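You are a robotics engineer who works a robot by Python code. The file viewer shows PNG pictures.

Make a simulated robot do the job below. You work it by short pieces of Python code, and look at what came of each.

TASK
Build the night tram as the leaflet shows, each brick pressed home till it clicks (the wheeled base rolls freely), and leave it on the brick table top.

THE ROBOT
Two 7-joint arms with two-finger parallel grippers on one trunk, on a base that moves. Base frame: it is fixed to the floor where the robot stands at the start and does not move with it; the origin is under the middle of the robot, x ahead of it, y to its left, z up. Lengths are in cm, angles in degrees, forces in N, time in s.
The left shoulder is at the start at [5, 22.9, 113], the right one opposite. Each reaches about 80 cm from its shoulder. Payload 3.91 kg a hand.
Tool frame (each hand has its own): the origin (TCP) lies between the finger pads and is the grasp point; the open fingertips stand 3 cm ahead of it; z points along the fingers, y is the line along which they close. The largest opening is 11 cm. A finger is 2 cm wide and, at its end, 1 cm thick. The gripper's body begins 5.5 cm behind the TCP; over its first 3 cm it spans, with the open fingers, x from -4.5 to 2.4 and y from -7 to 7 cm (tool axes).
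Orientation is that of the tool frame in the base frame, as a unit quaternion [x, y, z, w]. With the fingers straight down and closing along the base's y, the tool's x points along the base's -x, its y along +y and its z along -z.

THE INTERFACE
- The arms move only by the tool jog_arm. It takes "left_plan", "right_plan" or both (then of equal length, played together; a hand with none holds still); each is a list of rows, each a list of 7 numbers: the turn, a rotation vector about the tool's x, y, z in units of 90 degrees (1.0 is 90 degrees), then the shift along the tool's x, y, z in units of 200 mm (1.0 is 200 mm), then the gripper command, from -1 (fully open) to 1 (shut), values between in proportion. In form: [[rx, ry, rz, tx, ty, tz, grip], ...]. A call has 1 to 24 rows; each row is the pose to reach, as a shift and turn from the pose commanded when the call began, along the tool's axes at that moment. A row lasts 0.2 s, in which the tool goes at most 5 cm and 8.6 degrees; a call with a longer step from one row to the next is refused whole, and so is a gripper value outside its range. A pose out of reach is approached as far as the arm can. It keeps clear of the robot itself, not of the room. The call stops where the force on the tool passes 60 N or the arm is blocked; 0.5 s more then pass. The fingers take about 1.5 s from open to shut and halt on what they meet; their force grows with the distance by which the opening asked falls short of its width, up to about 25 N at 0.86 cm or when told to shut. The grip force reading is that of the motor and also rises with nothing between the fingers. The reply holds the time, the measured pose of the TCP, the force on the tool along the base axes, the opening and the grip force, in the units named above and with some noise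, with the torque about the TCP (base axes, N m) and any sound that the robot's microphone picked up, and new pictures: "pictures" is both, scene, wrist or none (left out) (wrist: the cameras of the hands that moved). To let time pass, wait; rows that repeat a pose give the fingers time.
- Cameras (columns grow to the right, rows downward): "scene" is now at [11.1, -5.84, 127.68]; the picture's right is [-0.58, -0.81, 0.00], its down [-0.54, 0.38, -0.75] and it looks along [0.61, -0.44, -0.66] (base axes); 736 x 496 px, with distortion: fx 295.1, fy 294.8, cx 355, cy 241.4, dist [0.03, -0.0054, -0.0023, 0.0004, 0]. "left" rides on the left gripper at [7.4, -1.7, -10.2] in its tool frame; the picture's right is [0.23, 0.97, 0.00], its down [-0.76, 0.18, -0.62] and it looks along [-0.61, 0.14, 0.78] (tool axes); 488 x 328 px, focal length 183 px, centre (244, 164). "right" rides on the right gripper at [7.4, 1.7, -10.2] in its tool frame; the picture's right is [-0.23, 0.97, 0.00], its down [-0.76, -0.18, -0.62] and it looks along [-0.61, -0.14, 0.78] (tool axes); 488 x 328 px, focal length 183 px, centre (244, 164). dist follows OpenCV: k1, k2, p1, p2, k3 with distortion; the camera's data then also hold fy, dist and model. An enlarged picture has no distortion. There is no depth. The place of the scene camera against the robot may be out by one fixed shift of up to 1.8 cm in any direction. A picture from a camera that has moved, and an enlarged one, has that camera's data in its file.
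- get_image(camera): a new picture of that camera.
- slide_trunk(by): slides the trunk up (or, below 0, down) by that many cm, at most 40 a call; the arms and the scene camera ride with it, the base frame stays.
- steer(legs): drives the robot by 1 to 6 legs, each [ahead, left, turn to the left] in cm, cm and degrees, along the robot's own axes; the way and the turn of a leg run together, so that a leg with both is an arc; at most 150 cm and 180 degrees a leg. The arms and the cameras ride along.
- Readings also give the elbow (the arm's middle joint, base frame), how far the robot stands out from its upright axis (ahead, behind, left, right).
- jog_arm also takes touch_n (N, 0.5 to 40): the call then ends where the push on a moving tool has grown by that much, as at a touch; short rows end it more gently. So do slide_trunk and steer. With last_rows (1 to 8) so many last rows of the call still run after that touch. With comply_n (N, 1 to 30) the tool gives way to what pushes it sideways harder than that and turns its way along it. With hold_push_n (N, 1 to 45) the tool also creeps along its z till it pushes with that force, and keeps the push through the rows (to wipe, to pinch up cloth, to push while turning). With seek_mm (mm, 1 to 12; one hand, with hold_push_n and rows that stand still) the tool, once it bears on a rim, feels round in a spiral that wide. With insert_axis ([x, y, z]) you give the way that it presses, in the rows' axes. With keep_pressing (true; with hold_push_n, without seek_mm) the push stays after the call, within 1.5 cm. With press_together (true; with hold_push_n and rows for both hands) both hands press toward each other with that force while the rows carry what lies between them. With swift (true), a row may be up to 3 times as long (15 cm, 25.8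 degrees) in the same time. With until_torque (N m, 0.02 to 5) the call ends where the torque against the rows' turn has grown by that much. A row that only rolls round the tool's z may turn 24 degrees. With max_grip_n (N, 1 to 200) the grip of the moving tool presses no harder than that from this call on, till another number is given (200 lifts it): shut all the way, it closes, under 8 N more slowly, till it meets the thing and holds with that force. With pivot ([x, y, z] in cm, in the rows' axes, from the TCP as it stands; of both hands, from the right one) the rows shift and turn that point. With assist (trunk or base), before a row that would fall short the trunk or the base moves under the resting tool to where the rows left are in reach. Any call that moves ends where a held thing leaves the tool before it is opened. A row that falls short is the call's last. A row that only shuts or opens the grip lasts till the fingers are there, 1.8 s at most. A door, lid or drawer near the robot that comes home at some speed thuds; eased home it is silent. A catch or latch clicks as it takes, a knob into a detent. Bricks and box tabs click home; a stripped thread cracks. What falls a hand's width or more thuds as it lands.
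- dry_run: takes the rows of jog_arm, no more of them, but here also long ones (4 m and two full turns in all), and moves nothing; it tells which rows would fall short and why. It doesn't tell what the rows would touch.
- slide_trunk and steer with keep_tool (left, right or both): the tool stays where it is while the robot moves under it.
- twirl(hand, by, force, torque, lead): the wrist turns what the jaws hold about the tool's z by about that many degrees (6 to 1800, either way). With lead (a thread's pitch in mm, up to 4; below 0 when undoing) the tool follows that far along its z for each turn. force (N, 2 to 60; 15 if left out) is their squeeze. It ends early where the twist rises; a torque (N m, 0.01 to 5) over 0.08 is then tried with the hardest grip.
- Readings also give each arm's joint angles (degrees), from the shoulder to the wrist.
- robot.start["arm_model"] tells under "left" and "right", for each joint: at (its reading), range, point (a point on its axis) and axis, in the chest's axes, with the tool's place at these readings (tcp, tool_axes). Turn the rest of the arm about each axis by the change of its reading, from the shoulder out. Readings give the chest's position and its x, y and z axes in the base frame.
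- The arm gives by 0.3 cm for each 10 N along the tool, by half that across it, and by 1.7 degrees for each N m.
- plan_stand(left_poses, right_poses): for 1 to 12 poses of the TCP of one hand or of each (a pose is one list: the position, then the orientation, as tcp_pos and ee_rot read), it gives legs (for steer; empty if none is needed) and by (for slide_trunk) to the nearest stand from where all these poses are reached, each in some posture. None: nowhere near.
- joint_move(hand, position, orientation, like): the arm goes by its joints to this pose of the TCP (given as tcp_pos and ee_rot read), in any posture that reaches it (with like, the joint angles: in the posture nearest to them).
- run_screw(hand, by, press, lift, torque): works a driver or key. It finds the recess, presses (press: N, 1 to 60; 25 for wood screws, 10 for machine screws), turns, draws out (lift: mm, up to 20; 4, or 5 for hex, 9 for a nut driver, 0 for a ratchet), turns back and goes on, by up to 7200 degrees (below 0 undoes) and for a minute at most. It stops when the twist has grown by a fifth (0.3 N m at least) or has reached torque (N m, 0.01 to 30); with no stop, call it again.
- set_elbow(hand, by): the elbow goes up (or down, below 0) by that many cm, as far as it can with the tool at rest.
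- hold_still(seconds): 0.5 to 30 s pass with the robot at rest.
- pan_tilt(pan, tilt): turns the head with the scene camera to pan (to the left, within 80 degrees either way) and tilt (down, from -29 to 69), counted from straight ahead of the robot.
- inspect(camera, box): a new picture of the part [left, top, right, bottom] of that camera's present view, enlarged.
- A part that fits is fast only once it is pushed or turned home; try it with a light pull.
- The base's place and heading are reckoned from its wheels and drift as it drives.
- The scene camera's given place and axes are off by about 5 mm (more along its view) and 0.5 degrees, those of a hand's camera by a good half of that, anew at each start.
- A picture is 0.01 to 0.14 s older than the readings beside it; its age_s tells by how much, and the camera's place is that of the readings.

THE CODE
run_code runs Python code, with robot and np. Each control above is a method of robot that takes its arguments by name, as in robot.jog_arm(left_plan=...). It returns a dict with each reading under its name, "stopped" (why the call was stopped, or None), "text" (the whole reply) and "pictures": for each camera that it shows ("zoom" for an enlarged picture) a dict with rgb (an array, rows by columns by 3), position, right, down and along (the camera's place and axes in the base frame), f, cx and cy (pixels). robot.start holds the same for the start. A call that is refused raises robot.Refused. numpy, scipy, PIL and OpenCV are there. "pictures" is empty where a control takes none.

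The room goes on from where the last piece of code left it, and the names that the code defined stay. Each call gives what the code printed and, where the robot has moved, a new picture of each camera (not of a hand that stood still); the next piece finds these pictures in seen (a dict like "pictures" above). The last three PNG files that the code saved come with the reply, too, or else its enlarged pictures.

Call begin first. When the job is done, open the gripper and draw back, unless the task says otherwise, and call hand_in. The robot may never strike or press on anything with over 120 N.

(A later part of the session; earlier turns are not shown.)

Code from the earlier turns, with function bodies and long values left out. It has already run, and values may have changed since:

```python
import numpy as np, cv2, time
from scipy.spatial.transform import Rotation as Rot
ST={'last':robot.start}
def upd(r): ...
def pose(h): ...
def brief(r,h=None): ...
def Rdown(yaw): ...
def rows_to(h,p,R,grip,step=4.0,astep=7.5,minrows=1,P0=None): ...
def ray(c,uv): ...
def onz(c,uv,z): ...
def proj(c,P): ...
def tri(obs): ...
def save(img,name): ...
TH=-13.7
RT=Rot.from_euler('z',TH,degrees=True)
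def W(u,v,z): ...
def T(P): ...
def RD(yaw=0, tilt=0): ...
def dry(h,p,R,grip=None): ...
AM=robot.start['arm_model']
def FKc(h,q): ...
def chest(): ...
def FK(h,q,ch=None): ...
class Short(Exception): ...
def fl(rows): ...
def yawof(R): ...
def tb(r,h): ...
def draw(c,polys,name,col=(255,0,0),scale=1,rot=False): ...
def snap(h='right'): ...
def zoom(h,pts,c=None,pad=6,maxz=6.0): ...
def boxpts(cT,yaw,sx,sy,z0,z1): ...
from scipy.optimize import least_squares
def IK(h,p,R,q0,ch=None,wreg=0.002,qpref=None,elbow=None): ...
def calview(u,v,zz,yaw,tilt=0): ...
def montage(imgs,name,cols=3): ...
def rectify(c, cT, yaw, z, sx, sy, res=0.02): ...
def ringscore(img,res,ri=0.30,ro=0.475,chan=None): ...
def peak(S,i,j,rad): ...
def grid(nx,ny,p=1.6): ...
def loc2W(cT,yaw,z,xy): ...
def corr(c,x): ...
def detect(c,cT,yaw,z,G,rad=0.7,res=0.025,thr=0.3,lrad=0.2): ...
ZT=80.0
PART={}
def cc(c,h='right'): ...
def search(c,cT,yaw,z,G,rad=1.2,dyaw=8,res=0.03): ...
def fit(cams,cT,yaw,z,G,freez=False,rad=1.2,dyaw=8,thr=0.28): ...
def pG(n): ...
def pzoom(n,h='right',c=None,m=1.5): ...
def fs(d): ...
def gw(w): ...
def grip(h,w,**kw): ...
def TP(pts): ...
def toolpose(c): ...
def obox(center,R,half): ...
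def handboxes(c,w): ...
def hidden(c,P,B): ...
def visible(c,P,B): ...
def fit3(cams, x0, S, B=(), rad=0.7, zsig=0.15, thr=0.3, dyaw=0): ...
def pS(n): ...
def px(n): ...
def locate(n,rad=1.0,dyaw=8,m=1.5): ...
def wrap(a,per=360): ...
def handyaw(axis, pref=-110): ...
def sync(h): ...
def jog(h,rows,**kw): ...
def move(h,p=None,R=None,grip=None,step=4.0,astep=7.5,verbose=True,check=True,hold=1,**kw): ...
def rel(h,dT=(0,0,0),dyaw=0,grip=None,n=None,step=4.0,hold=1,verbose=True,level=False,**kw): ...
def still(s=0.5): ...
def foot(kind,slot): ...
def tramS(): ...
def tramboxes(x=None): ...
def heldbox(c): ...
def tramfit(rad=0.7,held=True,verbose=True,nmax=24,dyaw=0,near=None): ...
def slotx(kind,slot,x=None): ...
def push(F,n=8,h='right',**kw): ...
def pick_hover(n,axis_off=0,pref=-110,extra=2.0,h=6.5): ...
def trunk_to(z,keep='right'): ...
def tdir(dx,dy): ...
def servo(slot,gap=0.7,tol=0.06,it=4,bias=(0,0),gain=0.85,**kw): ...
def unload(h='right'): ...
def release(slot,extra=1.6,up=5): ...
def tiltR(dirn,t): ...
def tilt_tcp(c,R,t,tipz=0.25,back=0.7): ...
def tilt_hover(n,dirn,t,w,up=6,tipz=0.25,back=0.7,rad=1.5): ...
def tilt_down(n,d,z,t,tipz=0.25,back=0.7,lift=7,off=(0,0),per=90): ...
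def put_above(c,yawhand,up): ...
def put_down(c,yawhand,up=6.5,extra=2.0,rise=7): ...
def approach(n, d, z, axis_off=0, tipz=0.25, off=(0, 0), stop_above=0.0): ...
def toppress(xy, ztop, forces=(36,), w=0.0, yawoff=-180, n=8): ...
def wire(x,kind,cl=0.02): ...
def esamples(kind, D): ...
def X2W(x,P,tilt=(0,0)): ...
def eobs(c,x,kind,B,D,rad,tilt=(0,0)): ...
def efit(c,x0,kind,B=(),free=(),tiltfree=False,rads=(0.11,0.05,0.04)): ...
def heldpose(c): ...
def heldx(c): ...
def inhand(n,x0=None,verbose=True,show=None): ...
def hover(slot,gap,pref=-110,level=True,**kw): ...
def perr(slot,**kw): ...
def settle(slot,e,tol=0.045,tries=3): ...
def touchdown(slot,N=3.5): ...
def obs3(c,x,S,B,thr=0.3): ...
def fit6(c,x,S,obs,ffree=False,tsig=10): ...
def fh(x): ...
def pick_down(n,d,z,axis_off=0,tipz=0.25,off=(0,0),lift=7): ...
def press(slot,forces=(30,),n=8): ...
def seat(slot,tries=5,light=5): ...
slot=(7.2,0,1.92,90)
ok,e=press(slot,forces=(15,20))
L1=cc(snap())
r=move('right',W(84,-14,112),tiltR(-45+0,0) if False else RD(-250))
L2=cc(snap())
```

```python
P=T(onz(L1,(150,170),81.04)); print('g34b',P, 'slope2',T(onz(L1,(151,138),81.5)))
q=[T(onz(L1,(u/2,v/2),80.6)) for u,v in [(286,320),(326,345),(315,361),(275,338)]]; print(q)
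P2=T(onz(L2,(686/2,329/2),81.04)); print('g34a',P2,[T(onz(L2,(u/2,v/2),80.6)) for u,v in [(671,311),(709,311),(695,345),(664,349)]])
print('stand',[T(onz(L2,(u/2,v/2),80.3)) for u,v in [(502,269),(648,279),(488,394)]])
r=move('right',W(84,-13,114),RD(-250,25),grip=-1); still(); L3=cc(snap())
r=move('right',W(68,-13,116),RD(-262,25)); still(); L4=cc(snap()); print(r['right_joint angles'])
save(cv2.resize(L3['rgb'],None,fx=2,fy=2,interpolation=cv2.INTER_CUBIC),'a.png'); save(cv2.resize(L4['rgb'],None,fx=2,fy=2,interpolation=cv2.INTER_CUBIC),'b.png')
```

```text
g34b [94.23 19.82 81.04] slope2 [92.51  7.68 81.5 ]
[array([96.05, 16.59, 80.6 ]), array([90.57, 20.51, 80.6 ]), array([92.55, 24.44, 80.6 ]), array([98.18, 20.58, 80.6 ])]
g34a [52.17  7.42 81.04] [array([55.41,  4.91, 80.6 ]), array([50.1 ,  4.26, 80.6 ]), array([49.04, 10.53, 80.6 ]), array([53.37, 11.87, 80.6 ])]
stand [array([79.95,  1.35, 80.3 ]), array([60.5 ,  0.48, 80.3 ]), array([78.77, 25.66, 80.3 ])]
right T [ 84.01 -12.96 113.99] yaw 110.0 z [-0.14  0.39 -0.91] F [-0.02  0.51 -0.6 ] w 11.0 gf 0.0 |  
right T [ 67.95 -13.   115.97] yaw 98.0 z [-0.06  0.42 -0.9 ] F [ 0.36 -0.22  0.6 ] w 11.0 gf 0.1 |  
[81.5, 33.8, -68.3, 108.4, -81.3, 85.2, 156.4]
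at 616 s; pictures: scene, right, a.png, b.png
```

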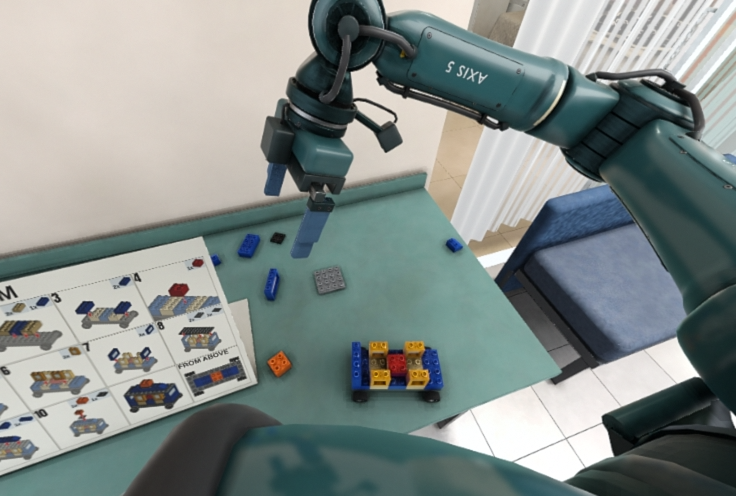

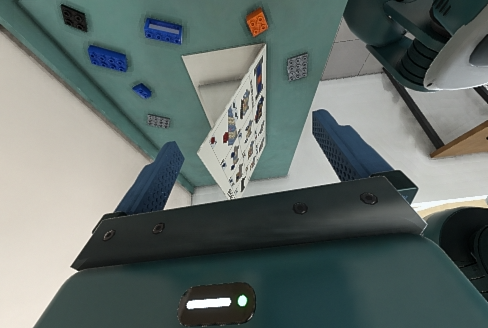

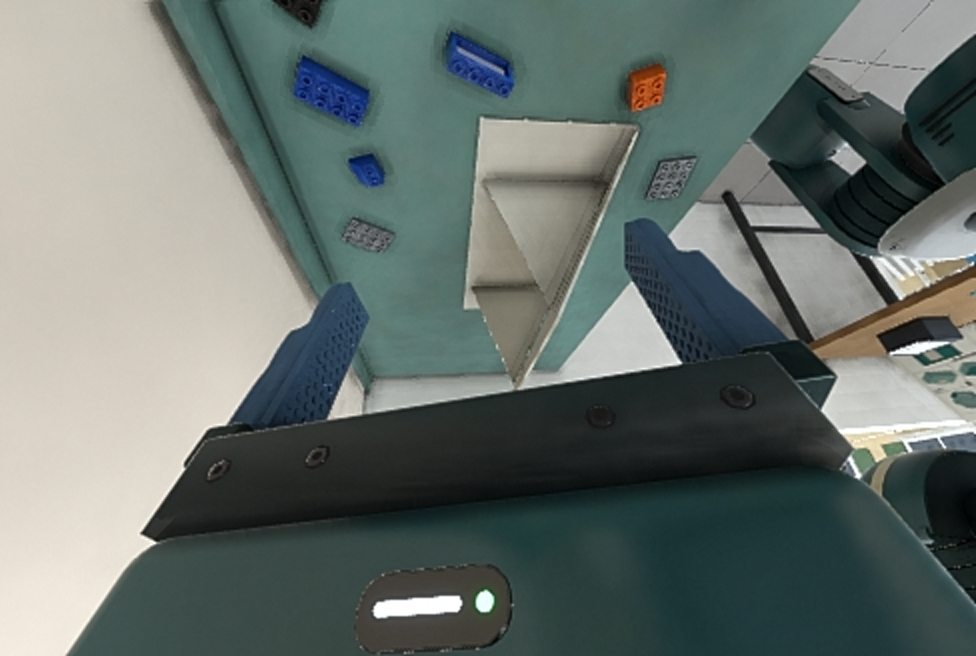

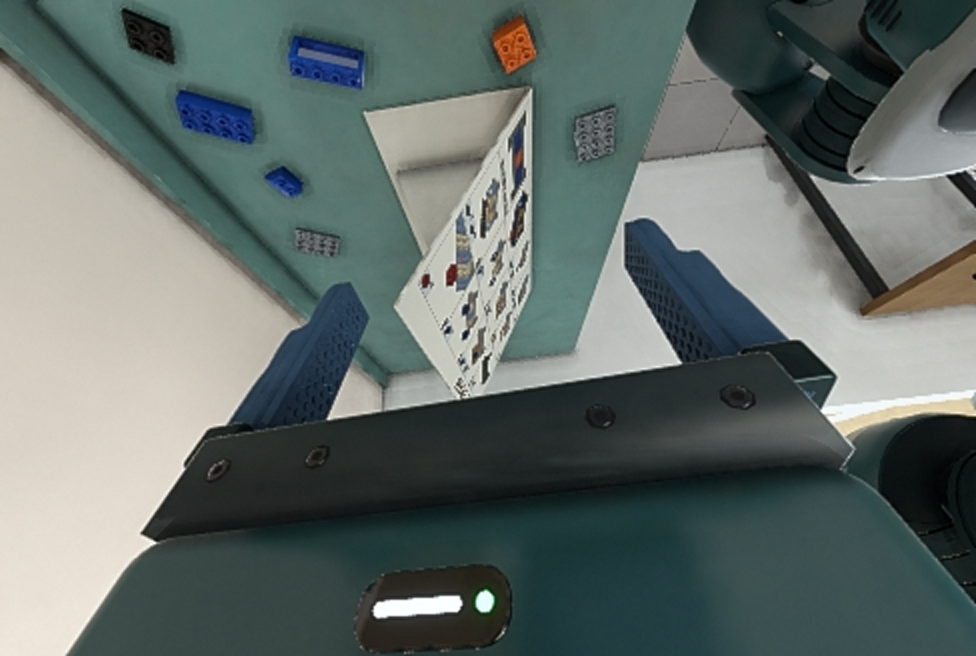

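```python
sc=seen['scene']
P,e=tri([(L4,(394/2,305/2)),(sc,(203,237))]); print('corner',T(P),e)
o,dd=ray(L4,(394/2,305/2)); o=T(o); dd=T(dd); print('corner on v=1.1',o+dd*(1.1-o[1])/dd[1])
o,dd=ray(L3,(519/2,386/2)); o=T(o); dd=T(dd); print('L3 ray v=1.1',o+dd*(1.1-o[1])/dd[1])
print('stand',[T(onz(L3,(u/2,v/2),80.3)) for u,v in [(480,116),(639,124),(464,309),(485,180),(472,286)]])
print('table left front',T(onz(L4,(576/2,351/2),80)),'edge',T(onz(L4,(660/2,110/2),80)),T(onz(L4,(693/2,2/2),80)))
PART['g34b']=dict(kind='p34',c=np.array([94.3,20.4]),yaw=-36.,z=81.04)
PART['g34a']=dict(kind='p34',c=np.array([52.2,7.6]),yaw=100.,z=81.04)
PART['slope2'].update(c=np.array([92.4,8.27]),yaw=-80.,z=82.32)
ims=[]
for n in ['g34b','g34a','slope2','blueA','black','bwA','orange']:
    d,z=locate(n,rad=1.3,dyaw=14); ims.append(z['rgb'])
    if d and d['n']>=0.7*len(pS(n)): PART[n].update(c=d['c'],yaw=d['yaw'])
montage(ims,'a.png',3)
```

```text
corner [ 75.51   1.68 105.28] [0.58, 0.58]
corner on v=1.1 [ 75.64   1.1  106.17]
L3 ray v=1.1 [ 79.51   1.1  112.04]
stand [array([79.7 ,  1.15, 80.3 ]), array([60.5 ,  0.66, 80.3 ]), array([78.17, 43.74, 80.3 ]), array([78.  ,  9.84, 80.3 ]), array([77.29, 34.98, 80.3 ])]
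table left front [43.48 82.63 80.  ] edge [44.29  5.68 80.  ] [44.88 -5.11 80.  ]
g34b c [94.68 20.76] yaw -29.6 z 81.00 n 12 rms 0.001 sc 0.67 of 12
g34a c [52.05  7.71] yaw 101.6 z 81.05 n 12 rms 0.001 sc 0.68 of 12
slope2 c [92.24  8.18] yaw -71.9 z 82.32 n 2 rms 0.001 sc 0.64 of 2
blueA c [94.94 -0.76] yaw -27.1 z 82.23 n 8 rms 0.002 sc 0.72 of 8
black c [95.86 -8.7 ] yaw 33.0 z 81.04 n 1 rms 0.000 sc 0.68 of 4
bwA c [80.55 -5.06] yaw -19.3 z 84.18 n 4 rms 0.002 sc 0.75 of 4
orange c [62.45 -4.04] yaw 23.3 z 82.33 n 4 rms 0.001 sc 0.63 of 4
at 616 s; pictures: a.png
```

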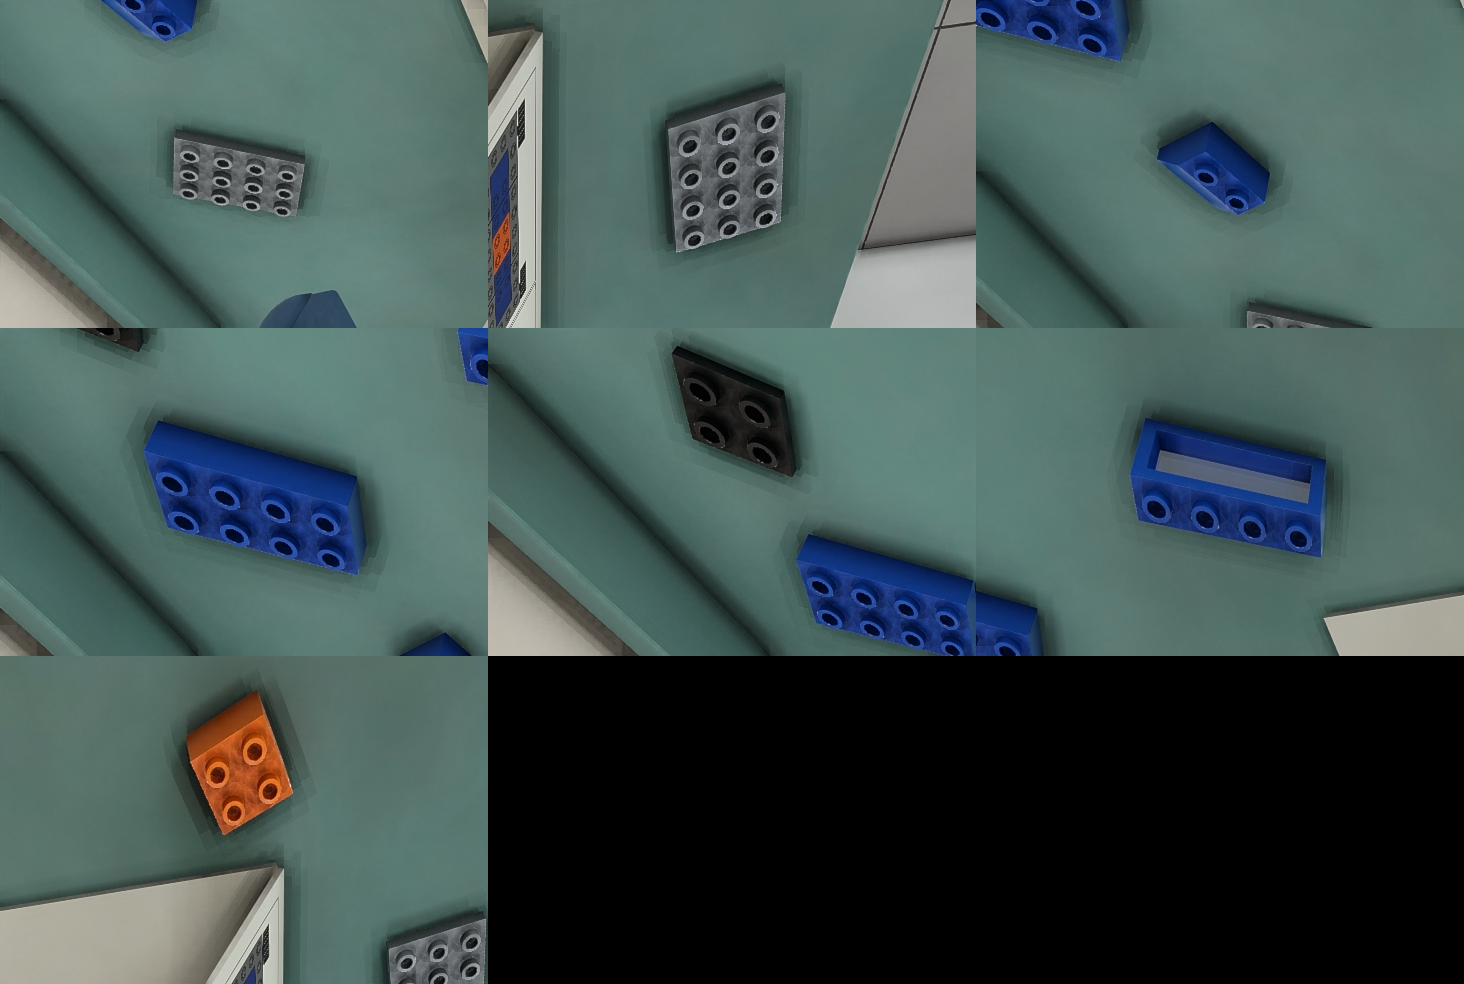

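```python
def leafpts():
    P=[]
    for v in np.linspace(0.7,43.7,30):
        for s in np.linspace(0,1,22):
            P.append([60.5+15.3*s-0.035*(v-0.7),v+0.4*s,80+26.4*s])
    for v in(9.8,35):
        for s in np.linspace(0,1,10): P.append([78-0.03*(v-9.8)-5.5*s,v,80+21*s])
    return RT.apply(np.array(P))
LP=leafpts(); UWALL=104.6
def segd(P,a,b):
    t=np.clip((P-a)@(b-a)/((b-a)@(b-a)),0,1); return np.linalg.norm(P-a-t[:,None]*(b-a),axis=1)
def boxd(P,p,R,lo,hi):
    q=(P-p)@R; return np.linalg.norm(np.maximum(np.maximum(np.array(lo)-q,q-np.array(hi)),0),axis=1)
def handshape(h):
    sy=1.7 if h=='right' else -1.7
    return [([-1.1,-6,-5.5],[1.1,6,3]),([-4.5,-7,-8.5],[2.5,7,-5.5]),([-5.5,-5.5,-13.5],[4,5.5,-8.5]),([4,sy-2.5,-17],[10,sy+2.5,-8.5])]
def clear(h,q,ch=None,detail=False):
    p,R,pts=FK(h,q,ch); sh,el,wr=pts[1],pts[3],pts[5]; fl_=p-13*R[:,2]
    d=dict(upper=segd(LP,sh,el).min()-6.6,fore=segd(LP,el,wr).min()-5.3,wrist=segd(LP,wr,fl_).min()-5.5,hand=min(boxd(LP,p,R,lo,hi).min() for lo,hi in handshape(h)))
    C=[T(p+R@np.array([x,y,z])) for lo,hi in handshape(h)[1:] for x in(lo[0],hi[0]) for y in(lo[1],hi[1]) for z in(lo[2],hi[2])]
    d['wall']=min(UWALL-max(c[0] for c in C),UWALL-T(wr)[0]-5.5)
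    d['table']=min(min(c[2] for c in C),wr[2]-5.5,el[2]-6.6)-ZT
    return {k:round(float(v),1) for k,v in d.items()} if detail else min(d.values())
def nowclear(h='right'): return clear(h,ST['last'][h+'_joint angles'],detail=True)
print(nowclear(),nowclear('left'))
c0,A0=chest()
for zc in (116,):
  ch=(np.array([c0[0],c0[1],zc]),A0)
  for R,P in [(RD(-199),W(80.55,-5.06,85)),(tiltR(70.7,22),tilt_tcp((80.55,-5.06),tiltR(70.7,22),22,1.5))]:
    for up in(0,7):
        q,e=IK('right',P+[0,0,up],R,[75,20,-80,70,-105,85,40],ch); print(q,round(e,2),clear('right',q,ch,True))
```

```text
{'upper': 47.3, 'fore': 30.1, 'wrist': 24.3, 'hand': 13.4, 'wall': 29.0, 'table': 37.3} {'upper': 41.3, 'fore': 35.0, 'wrist': 30.3, 'hand': 21.7, 'wall': 46.9, 'table': 38.3}
[  72.27   -3.24  -82.07   51.43 -109.35   85.77   73.33] 0.0 {'upper': 25.2, 'fore': 2.8, 'wrist': 2.6, 'hand': 4.7, 'wall': 14.3, 'table': 10.5}
[  78.55   -1.61  -79.48   56.47 -105.53   92.52   75.84] 0.0 {'upper': 26.4, 'fore': 3.7, 'wrist': 2.3, 'hand': 1.3, 'wall': 14.3, 'table': 17.5}
[  68.63   13.27  -82.5    72.44 -105.58   64.49  -13.29] 0.0 {'upper': 33.5, 'fore': 8.9, 'wrist': 8.1, 'hand': 6.5, 'wall': 17.6, 'table': 8.1}
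[  74.15   14.52  -78.68   77.2  -102.71   71.77  -10.39] 0.0 {'upper': 34.4, 'fore': 8.8, 'wrist': 6.7, 'hand': 5.0, 'wall': 17.6, 'table': 15.1}
at 616 s; pictures: none, as the robot has not moved
```

```python
move('right',W(70,-24,106),RD(-190))
trunk_to(116)
move('right',W(77,-16,94),tiltR(70.7,22),grip=gw(8.4)); print(nowclear())
d,z=tilt_hover('bwA',70.7,22,8.4,up=6,tipz=1.5); print(nowclear())
d,z=tilt_down('bwA',d,z,22,tipz=1.5,lift=6)
put_above((76,-18),-109,6)
put_above((74,-34),-100,6)
put_down((74,-36),-100,up=5,extra=1.8,rise=7)
```

```text
right T [ 69.89 -24.05 105.98] yaw 170.2 z [ 0. -0. -1.] F [0.29 0.48 0.1 ] w 11.0 gf 0.0 |  
trunk 115.53 None
right T [ 77.03 -15.87  93.88] yaw -109.3 z [ 0.12  0.35 -0.93] F [-1.04  0.47  0.  ] w 8.41 gf 0.0 |  
{'upper': 43.5, 'fore': 18.7, 'wrist': 15.9, 'hand': 11.2, 'wall': 20.7, 'table': 17.2}
right T [80.24 -5.99 90.5 ] yaw -109.5 z [ 0.12  0.36 -0.93] F [-0.07 -0.12  0.1 ] w 8.41 gf 0.1 |  
bwA c [80.64 -4.96] yaw -19.4 z 84.34 n 4 rms 0.002 sc 0.70 of 4
[74.7, 15.1, -81.0, 77.3, -101.5, 69.5, -10.3] elbow [ 61.71 -37.94 108.05]
{'upper': 34.5, 'fore': 8.7, 'wrist': 6.9, 'hand': 5.4, 'wall': 17.6, 'table': 13.8}
right T [80.25 -5.9  85.07] yaw -109.5 z [ 0.13  0.36 -0.93] F [-0.29 -0.07  1.4 ] w 8.41 gf 0.0 |  
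bwA c [80.68 -4.99] yaw -19.3 z 84.24 n 4 rms 0.002 sc 0.68 of 4
[-0.01 -0.04 -0.37] -0.07794756671955838
right T [80.18 -5.84 84.78] yaw -109.5 z [ 0.13  0.36 -0.93] F [-0.29 -0.48  1.2 ] w 6.3 gf 25.0 |  
in hand bwA [0.666, 0.013, 0.828] yaw 89.89 tilt [-0.15  0.05] edges [24, 14, 8, 48] med 0.0027 w 6.3
right T [80.44 -5.82 90.67] yaw -109.5 z [ 0.13  0.36 -0.93] F [-0.51  0.39  0.  ] w 6.3 gf 25.4 |  
in hand bwA [0.679, 0.014, 0.807] yaw 89.90 tilt [-0.82 -0.26] edges [31, 14, 8, 48] med 0.0038 w 6.3
right T [ 75.91 -18.86  90.72] yaw -108.9 z [ 0.12  0.35 -0.93] F [-0.99  0.68 -0.3 ] w 6.3 gf 24.6 |  
right T [ 73.75 -34.87  90.62] yaw -99.8 z [ 0.07  0.37 -0.93] F [-0.92  0.39  0.9 ] w 6.3 gf 24.5 |  
right T [ 73.62 -37.05  89.65] yaw -99.8 z [ 0.07  0.37 -0.93] F [-0.38  0.73  0.  ] w 6.3 gf 24.9 |  
right T [ 73.79 -36.72  85.71] yaw -99.8 z [ 0.07  0.37 -0.93] F [-0.14  0.17  0.1 ] w 6.3 gf 25.2 |  
touch True [ 73.93 -37.    84.83]
down at [ 74.05 -36.15  84.19 -10.13]
right T [ 74.02 -36.9   91.79] yaw -99.8 z [ 0.07  0.37 -0.93] F [ 0.42  0.82 -0.3 ] w 8.1 gf 0.0 |  
bwA c [ 73.93 -36.02] yaw -10.0 z 84.30 n 4 rms 0.001 sc 0.70 of 4
at 642 s; pictures: scene, right, left, 1245_zoom.png, 1249_zoom.png, 1264_zoom.png
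```

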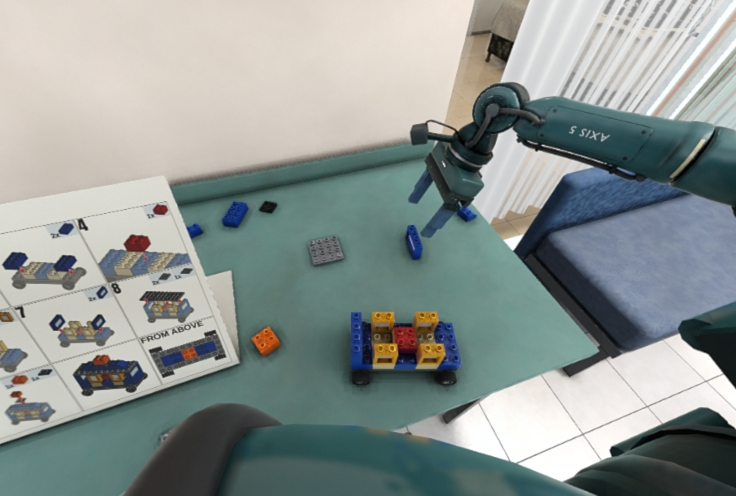

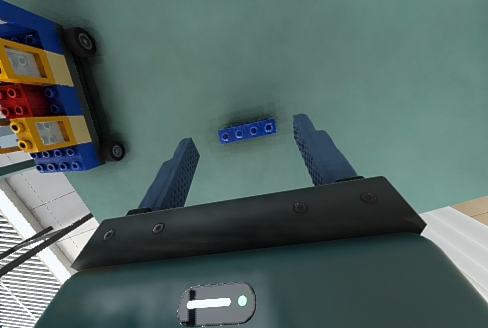

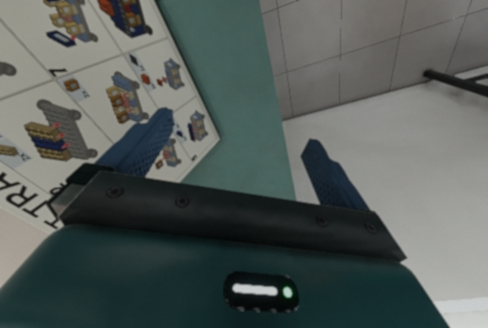

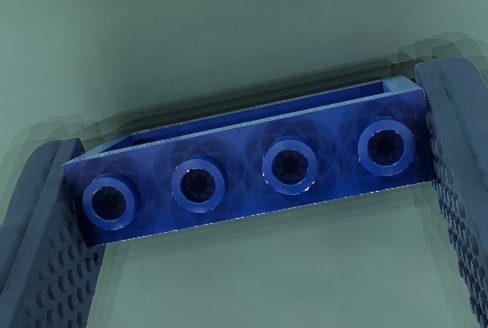

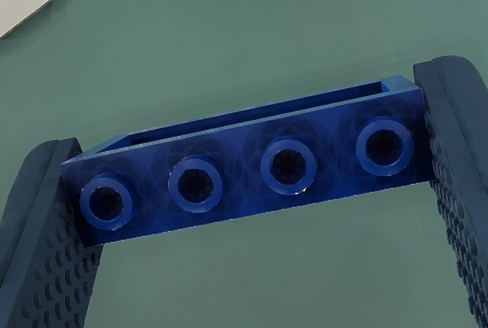

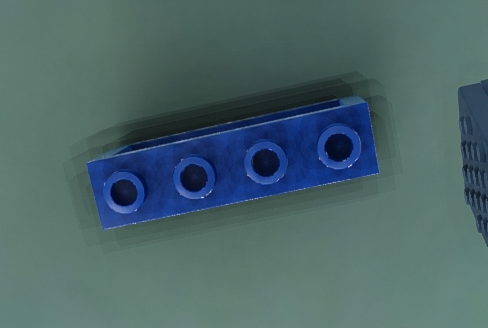

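```python
move('right',W(74,-36,94),RD(-150),grip=gw(3.6))
d,z=pick_hover('bwA',axis_off=90,pref=-197,h=6.5)
d,z=pick_down('bwA',d,z,axis_off=90,tipz=1.8,lift=9)
move('right',W(64,-36,94),RD(-197))
trunk_to(127.5)
slot=(-7.2,0,1.92,90)
move('right',W(53,-35,93.5),RD(-197))
hover(slot,3.0,pref=-197); still(); print(ST['last']['right_joint angles'])
servo(slot,gap=1.5,tol=0.2); servo(slot,tol=0.05,it=3)
e=seat(slot)
```

```text
right T [ 74.05 -35.98  94.  ] yaw -150.1 z [ 0. -0. -1.] F [ 0.36 -0.22 -0.3 ] w 3.6 gf 0.0 |  
right T [ 73.98 -35.85  90.84] yaw 169.7 z [-0.  0. -1.] F [-0.58  1.09 -0.5 ] w 3.6 gf 0.1 |  
bwA c [ 74.09 -36.05] yaw -10.2 z 84.31 n 4 rms 0.002 sc 0.69 of 4
[74.7, 53.8, -80.1, 99.6, -99.0, 89.1, 55.4]
bwA c [ 74.07 -36.09] yaw -10.1 z 84.37 n 4 rms 0.002 sc 0.67 of 4
[ 0.13  0.08 -0.22] 0.1765009459705027
right T [ 73.94 -36.04  84.89] yaw 170.4 z [-0.  0. -1.] F [0.17 0.14 0.9 ] w 1.44 gf 24.5 |  
in hand bwA [0.025, 0.026, 0.542] yaw -179.96 tilt [-0.04  0.25] edges [24, 17, 16, 39] med 0.0055 w 1.44
in hand bwA [-0.005, 0.019, 0.591] yaw 179.95 tilt [-0.16  0.2 ] edges [23, 16, 16, 38] med 0.0033 w 1.43
right T [ 63.99 -36.13  94.15] yaw 163.1 z [-0.  0. -1.] F [ 0.02 -0.1  -0.4 ] w 1.43 gf 24.8 |  
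trunk 127.47 None
right T [ 52.76 -34.93  93.51] yaw 163.1 z [-0.  0. -1.] F [ 1.34  0.43 -0.3 ] w 1.43 gf 25.2 |  
right T [ 51.56 -31.32  92.89] yaw 162.6 z [ 0.  0. -1.] F [ 0.63 -0.05  0.  ] w 1.43 gf 24.9 |  
[53.6, 66.1, -92.6, 139.4, -127.3, 78.8, 95.0]
tram [53.84, -24.61, 83.21, 72.56] n 19/20 rms 0.011 med 0.013 sc 0.68
   target - held [0.25, -0.147, -2.914, 0.078] lean [0.1  0.11]
tram [54.0, -24.63, 83.27, 72.73] n 17/17 rms 0.011 med 0.013 sc 0.72
   target - held [-0.151, 0.004, -1.36, 0.137] lean [0.12 0.04]
tram [54.0, -24.63, 83.27, 72.72] n 17/17 rms 0.010 med 0.013 sc 0.72
   target - held [-0.151, 0.002, -1.361, 0.132] lean [0.12 0.04]
tram [54.05, -24.57, 83.32, 72.66] n 17/17 rms 0.011 med 0.013 sc 0.72
   target - held [-0.066, 0.039, -0.794, 0.121] lean [0.07 0.18]
tram [53.91, -24.53, 83.24, 72.78] n 16/17 rms 0.011 med 0.015 sc 0.72
   target - held [-0.059, 0.022, -0.636, 0.124] lean [0.15 0.05]
tram [54.0, -24.6, 83.23, 72.69] n 17/17 rms 0.011 med 0.014 sc 0.72
   target - held [-0.047, 0.006, -0.734, 0.121] lean [0.06 0.04]
touch: True
tram [54.11, -24.53, 83.28, 72.76] n 17/17 rms 0.011 med 0.015 sc 0.72
   target - held [0.048, -0.039, -0.28, 0.176] lean [0.06 0.03]
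at 666 s; pictures: scene, right, left, a.png
```

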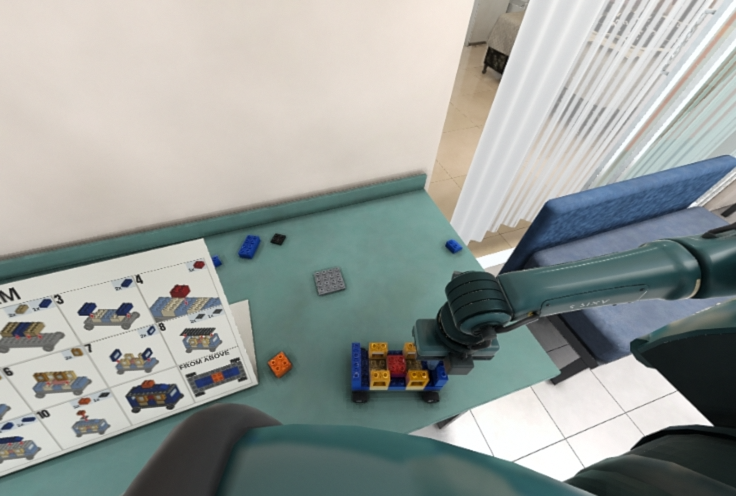

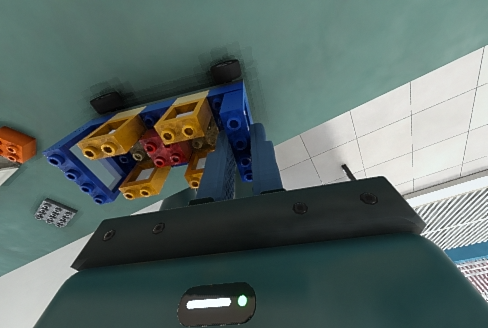

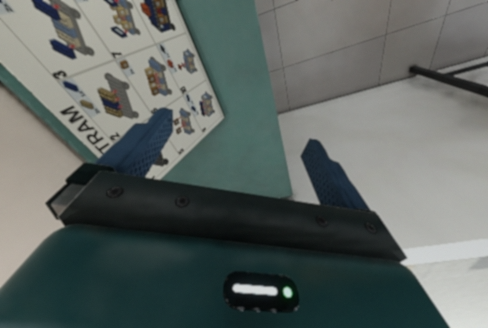

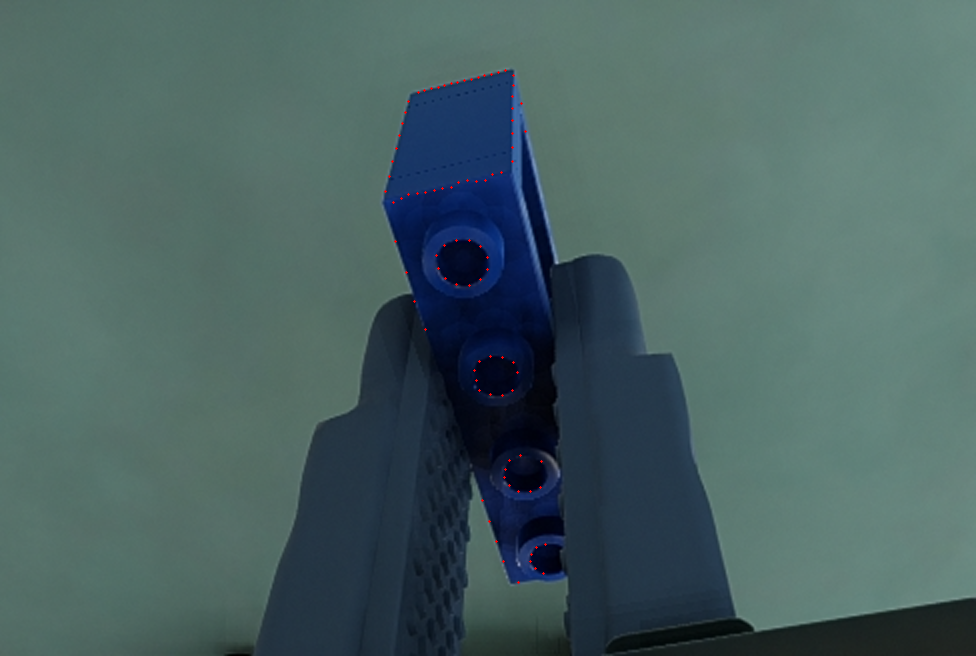

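```python
r=push(8,n=5); e=perr(slot); assert e[2]>-0.3
ok,e=press(slot,forces=(15,20))
if ok and abs(e[2])<0.12: release(slot,extra=1.0,up=3.5)
```

```text
right T [ 51.84 -31.25  90.34] yaw 162.7 z [ 0.  0. -1.] F [ 0.36 -0.22  8.1 ] w 1.43 gf 25.6 |  
tram [53.93, -24.54, 83.29, 72.73] n 16/19 rms 0.010 med 0.010 sc 0.71
   target - held [0.04, -0.018, -0.255, 0.098] lean [-0.08  0.01]
right T [ 51.94 -31.27  89.98] yaw 162.7 z [ 0.    0.01 -1.  ] F [ 0.05  0.22 14.8 ] w 1.43 gf 24.5 |  heard: click
unloaded F [0.2, -0.2, -0.7] [ 51.76 -31.4   90.04]
tram [53.96, -24.52, 83.05, 72.74] n 17/17 rms 0.011 med 0.010 sc 0.72
   target - held [0.027, -0.011, 0.001, 0.087] lean [0.02 0.21]
right T [ 51.72 -31.46  93.63] yaw 162.6 z [ 0.  0. -1.] F [ 0.12 -0.49  1.3 ] w 2.43 gf 0.1 |  
tram [54.08, -24.48, 83.28, 72.55] n 23/23 rms 0.011 med 0.010 sc 0.64
at 675 s; pictures: scene, right, 1317_zoom.png, 1323_zoom.png, 1328_zoom.png
```

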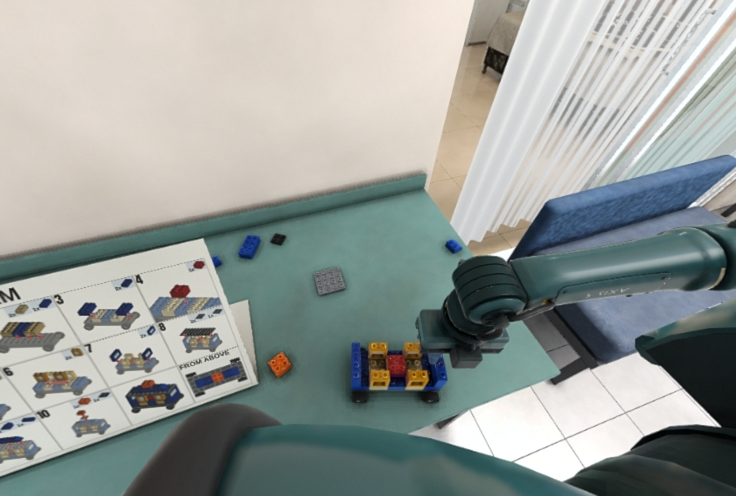

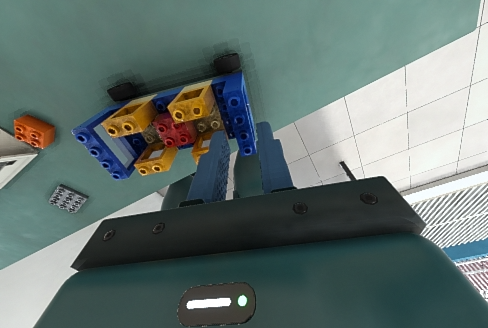

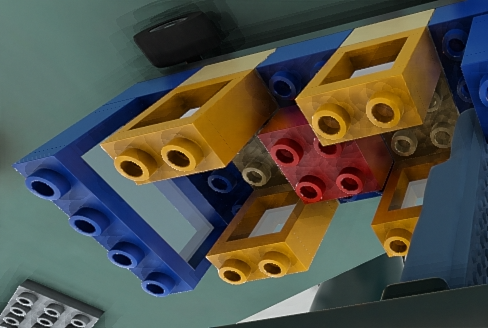

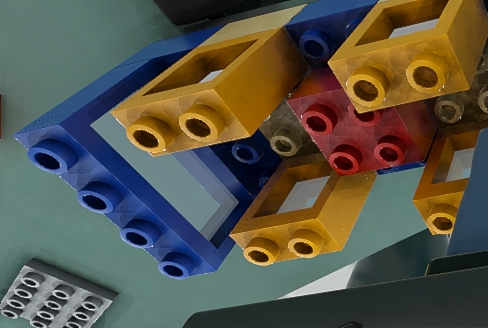

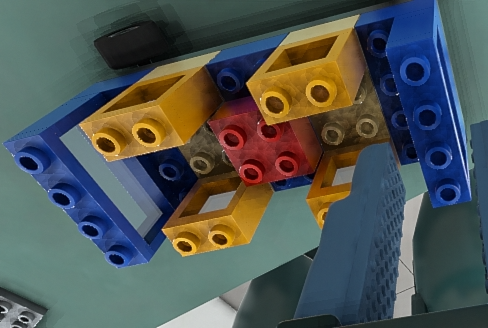

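```python
move('right',W(62,-36,97),RD(-197))
pz=lambda P,R:[float(x) for x in np.r_[P,R.as_quat()]]
print('chest',T(chest()[0]))
for h in('right','left'):
    for R,t in[(RD(-119.6),0),(tiltR(60.4,25),25),(tiltR(60.4,45),45)]:
        P=tilt_tcp(PART['g34b']['c'],R,t)
        try: print(h,t,robot.plan_stand(**{h+'_poses':[pz(P,R),pz(P+[0,0,5],R)]})['text'])
        except Exception as ex: print(ex)
def chestat(u,v,z,hd): return W(u,v,z),Rot.from_euler('z',TH+hd,degrees=True).as_matrix()
def swivels(h,P,R,ch,q0):
    out=[]; q=np.array(q0,float)
    for j3 in(-30,-50,-70,-90,-110,-130,-145):
        rg=np.array(AM[h]['range'])
        def f(y):
            qq=np.r_[y[:2],j3,y[2:]]; pp,RR,_=FK(h,qq,ch); return np.r_[pp-P,20*(Rot.from_matrix(RR)*R.inv()).as_rotvec()]
        i=[0,1,3,4,5,6]
        s=least_squares(f,np.clip(q[i],rg[i,0]+1,rg[i,1]-1),bounds=(rg[i,0],rg[i,1]),max_nfev=40)
        if np.linalg.norm(s.fun)<0.1: q=np.r_[s.x[:2],j3,s.x[2:]]; out.append((clear(h,q,ch),q))
    return out
t0=time.time(); res=[]
for (u,hd) in[(32.5,0),(26,30),(23,45)]:
    for vs in(-22,-14,-6):
        for zc in(110,118):
            for t in(25,40,55):
                a=np.radians(hd); vc=vs-(5*np.sin(a)-22.9*np.cos(a))
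                ch=chestat(u,vc,zc,hd); R=tiltR(60.4,t); P=tilt_tcp(PART['g34b']['c'],R,t)
                sh=ch[0]+ch[1]@[5,-22.9,0]
                if np.linalg.norm(P-19*R.apply([0,0,1])-sh)>60.3: continue
                o=swivels('right',P,R,ch,[75,20,-70,50,-110,70,0])
                if o: res.append((max(x[0] for x in o),u,hd,vs,zc,t,[(int(x[1][2]),round(x[0],1)) for x in o]))
for x in sorted(res,reverse=True)[:14]: print(x)
print(time.time()-t0)
```

```text
right T [ 62.09 -36.1   97.02] yaw 163.2 z [ 0. -0. -1.] F [0.2  0.87 0.7 ] w 2.43 gf 0.1 |  
chest [ 27.06  -9.1  127.51]
right 0 legs: [[0.0, 15.0, 0.0], [0.0, 0.0, 90.0]]
by: -40.0
right 25 legs: [[-7.5, 22.5, 0.0], [0.0, 0.0, 60.0]]
by: -20.0
right 45 legs: [[-7.5, 7.5, 0.0], [0.0, 0.0, 60.0]]
by: -20.0
left 0 legs: [[0.0, 30.0, 0.0], [0.0, 0.0, -90.0]]
by: -40.0
left 25 legs: [[-7.5, 7.5, 0.0], [0.0, 0.0, -60.0]]
by: -20.0
left 45 legs: [[0.0, 0.0, -15.0]]
by: -30.0
(np.float64(3.6003222613986177), 23, 45, -14, 110, 40, [(-30, np.float64(3.2)), (-50, np.float64(3.6)), (-70, np.float64(3.5)), (-90, np.float64(3.0)), (-110, np.float64(2.1)), (-130, np.float64(1.0)), (-145, np.float64(-0.0))])
(np.float64(3.272237838777147), 23, 45, -22, 110, 40, [(-30, np.float64(2.6)), (-50, np.float64(3.2)), (-70, np.float64(3.3)), (-90, np.float64(2.9)), (-110, np.float64(2.0)), (-130, np.float64(0.7)), (-145, np.float64(-0.5))])
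(np.float64(3.0863621721997285), 26, 30, -14, 110, 40, [(-30, np.float64(2.0)), (-50, np.float64(3.0)), (-70, np.float64(3.1)), (-90, np.float64(2.6)), (-110, np.float64(1.7)), (-130, np.float64(0.3)), (-145, np.float64(-0.9))])
(np.float64(2.782419250291311), 23, 45, -6, 110, 40, [(-30, np.float64(2.7)), (-50, np.float64(2.8)), (-70, np.float64(2.5)), (-90, np.float64(2.0)), (-110, np.float64(1.4)), (-130, np.float64(0.5)), (-145, np.float64(-0.2))])
(np.float64(2.7183551589559256), 26, 30, -22, 110, 40, [(-30, np.float64(1.5)), (-50, np.float64(2.5)), (-70, np.float64(2.7)), (-90, np.float64(2.4)), (-110, np.float64(1.5)), (-130, np.float64(0.1)), (-145, np.float64(-1.2))])
(np.float64(2.314673748540611), 26, 30, -6, 110, 40, [(-30, np.float64(1.7)), (-50, np.float64(2.3)), (-70, np.float64(2.3)), (-90, np.float64(1.8)), (-110, np.float64(1.0)), (-130, np.float64(-0.2)), (-145, np.float64(-1.0))])
(np.float64(2.3074327870417335), 23, 45, -14, 118, 55, [(-30, np.float64(2.3)), (-50, np.float64(2.3)), (-70, np.float64(2.3)), (-90, np.float64(2.3)), (-110, np.float64(2.3)), (-130, np.float64(1.4)), (-145, np.float64(0.2))])
(np.float64(2.2583676171299345), 26, 30, -22, 118, 55, [(-30, np.float64(1.8)), (-50, np.float64(2.3)), (-70, np.float64(2.3)), (-90, np.float64(2.3)), (-110, np.float64(2.3)), (-130, np.float64(1.3)), (-145, np.float64(0.1))])
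(np.float64(2.258367617107737), 26, 30, -6, 110, 55, [(-30, np.float64(2.3)), (-50, np.float64(2.3)), (-70, np.float64(2.3)), (-90, np.float64(2.3)), (-110, np.float64(2.3)), (-130, np.float64(2.0)), (-145, np.float64(0.7))])
(np.float64(2.258367617100987), 23, 45, -14, 110, 55, [(-30, np.float64(2.3)), (-50, np.float64(2.3)), (-70, np.float64(2.3)), (-90, np.float64(2.3)), (-110, np.float64(2.3)), (-130, np.float64(2.3)), (-145, np.float64(2.0))])
(np.float64(2.2583676170940805), 26, 30, -14, 118, 55, [(-30, np.float64(2.0)), (-50, np.float64(2.3)), (-70, np.float64(2.3)), (-90, np.float64(2.3)), (-110, np.float64(2.3)), (-130, np.float64(1.2)), (-145, np.float64(-0.2))])
(np.float64(2.258367617083607), 32.5, 0, -14, 110, 55, [(-30, np.float64(-0.2)), (-50, np.float64(2.0)), (-70, np.float64(2.3)), (-90, np.float64(2.3)), (-110, np.float64(2.3)), (-130, np.float64(0.8)), (-145, np.float64(-0.9))])
(np.float64(2.258367617079159), 26, 30, -14, 110, 55, [(-30, np.float64(2.3)), (-50, np.float64(2.3)), (-70, np.float64(2.3)), (-90, np.float64(2.3)), (-110, np.float64(2.3)), (-130, np.float64(2.3)), (-145, np.float64(1.2))])
(np.float64(2.2583676170758196), 23, 45, -22, 110, 55, [(-30, np.float64(2.3)), (-50, np.float64(2.3)), (-70, np.float64(2.3)), (-90, np.float64(2.3)), (-110, np.float64(2.3)), (-130, np.float64(2.3)), (-145, np.float64(2.0))])
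16.046104431152344
at 676 s; pictures: scene, right
```

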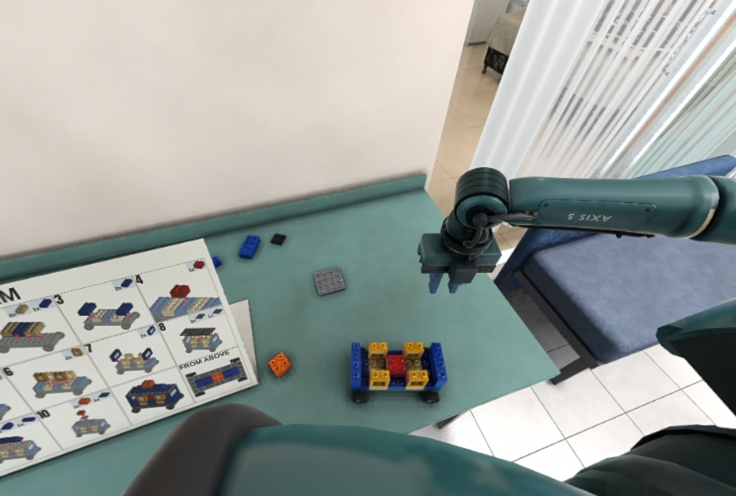

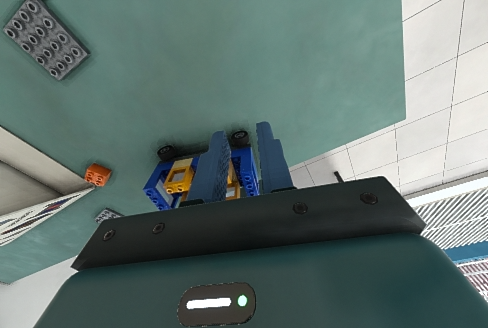

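```python
move('right',W(56,-52,100),RD(-230),grip=-1)
r=move('right',W(50,-56,97),RD(-245,35)); still(); H1=cc(snap()); print(r['right_joint angles'])
r=move('right',W(36,-62,97),RD(-262,38)); still(); H2=cc(snap()); print(r['right_joint angles'])
cu,cv_,cz=T(chest()[0]); print(cu,cv_,cz)
save(cv2.resize(H1['rgb'],None,fx=2,fy=2,interpolation=cv2.INTER_CUBIC),'a.png'); save(cv2.resize(H2['rgb'],None,fx=2,fy=2,interpolation=cv2.INTER_CUBIC),'b.png')
```

```text
right T [ 56.   -51.92  99.83] yaw 129.9 z [ 0.01  0.   -1.  ] F [-0.24 -0.27  0.3 ] w 10.97 gf 0.1 |  
right T [ 49.93 -55.78  96.87] yaw 115.1 z [-0.24  0.52 -0.82] F [-0.04  0.61 -0.4 ] w 10.97 gf 0.0 |  
[55.3, 99.3, -89.0, 97.7, -56.8, 76.1, 49.8]
right T [ 36.14 -62.11  96.64] yaw 98.0 z [-0.08  0.61 -0.79] F [-0.41  0.41 -0.7 ] w 10.97 gf 0.2 |  
[57.9, 116.2, -109.8, 92.7, -43.6, 71.4, 31.4]
27.039841877493192 -9.249078399503677 127.88
at 681 s; pictures: scene, right, a.png, b.png
```

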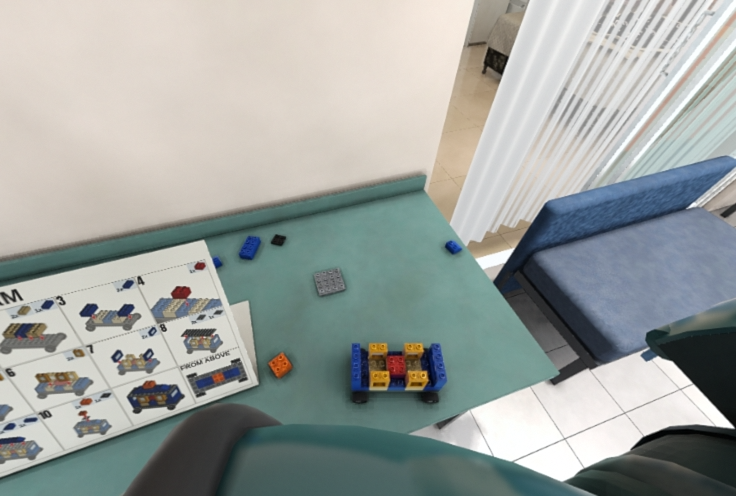

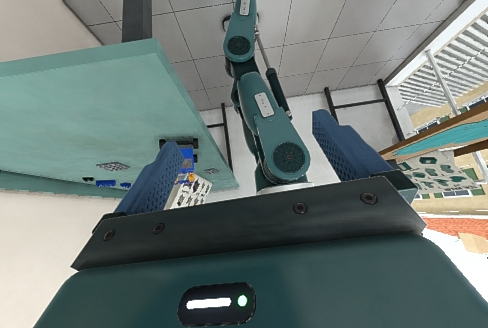

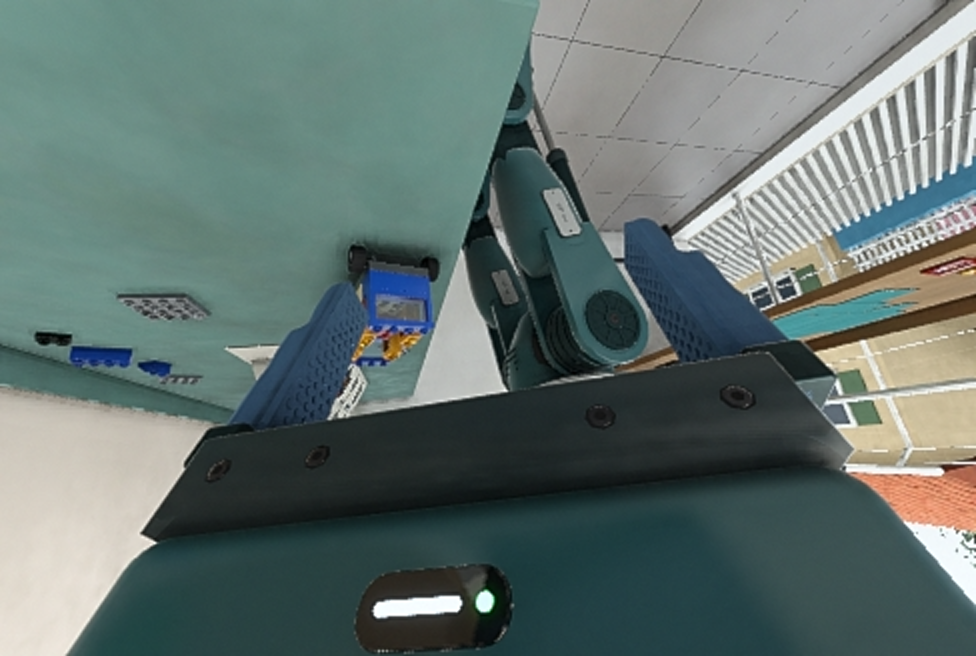

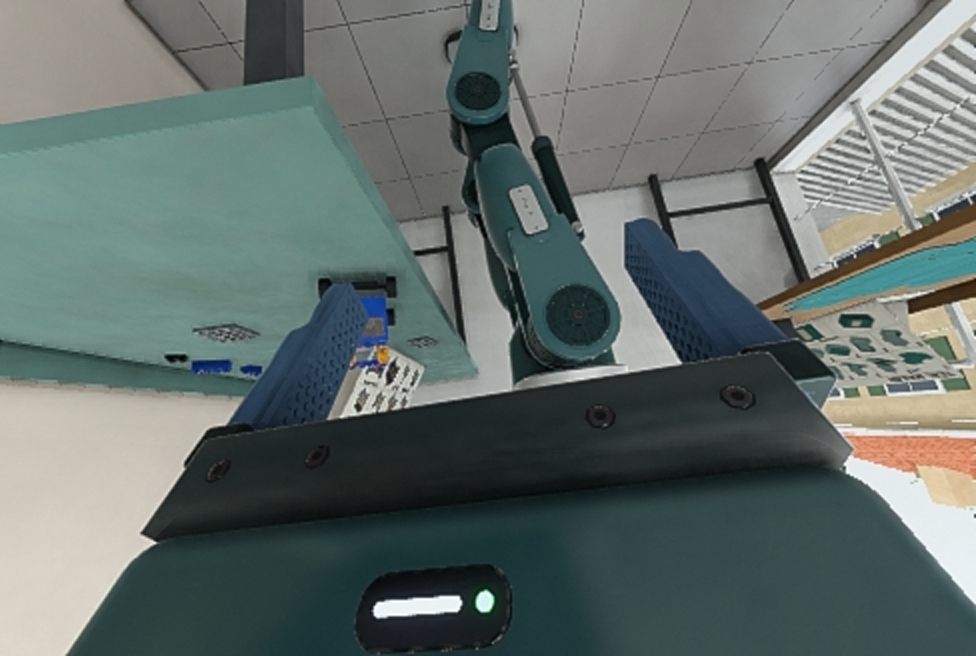

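```python
cen=np.array([cu,cv_,0])
for nm,a,b in[('hip',(615,319),(578,314)),('label',(562,212),(528,209)),('knee',(513,97),(478,90)),('plate tip',(547,230),(511,233))]:
    P,e=tri([(H1,(a[0]/2,a[1]/2)),(H2,(b[0]/2,b[1]/2))]); print(nm,T(P)-cen,e)
    if nm=='hip': vh=T(P)[1]
for uv in[(527,320),(520,280),(512,245),(477,190),(490,230),(622,320),(578,365),(512,372)]:
    o,dd=ray(H2,(uv[0]/2,uv[1]/2)); o=T(o);dd=T(dd); print(uv,[o+dd*(v-o[1])/dd[1]-cen for v in(vh,vh+7)])
r=move('right',W(50,-56,100),RD(-245,20)); r=move('right',W(60,-45,100),RD(-200)); print(r['right_joint angles'])
```

```text
hip [ -2.74 -18.39  88.15] [0.19, 0.19]
label [  1.07 -17.67  71.28] [0.17, 0.17]
knee [  5.34 -18.16  50.03] [0.34, 0.34]
plate tip [  4.15 -17.9   74.66] [0.31, 0.31]
(527, 320) [array([  4.01, -18.39,  88.14]), array([  3.28, -11.39,  86.32])]
(520, 280) [array([  4.02, -18.39,  82.43]), array([  3.29, -11.39,  79.75])]
(512, 245) [array([  4.29, -18.39,  77.11]), array([  3.59, -11.39,  73.64])]
(477, 190) [array([  7.97, -18.39,  67.61]), array([  7.82, -11.39,  62.72])]
(490, 230) [array([  7.  , -18.39,  74.32]), array([  6.71, -11.39,  70.43])]
(622, 320) [array([ -8.23, -18.39,  90.01]), array([-10.79, -11.39,  88.46])]
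(578, 365) [array([ -1.41, -18.39,  94.99]), array([ -2.96, -11.39,  94.19])]
(512, 372) [array([  7.04, -18.39,  94.65]), array([  6.76, -11.39,  93.81])]
right T [ 50.02 -56.11 100.09] yaw 115.0 z [-0.14  0.31 -0.94] F [-0.79  1.14 -0.5 ] w 10.97 gf 0.0 |  
right T [ 60.03 -45.09 100.26] yaw 160.2 z [ 0.  0. -1.] F [ 0.46 -0.2   0.2 ] w 10.97 gf 0.0 |  
[54.4, 84.8, -70.0, 124.8, -101.4, 79.0, 60.6]
at 685 s; pictures: scene, right
```

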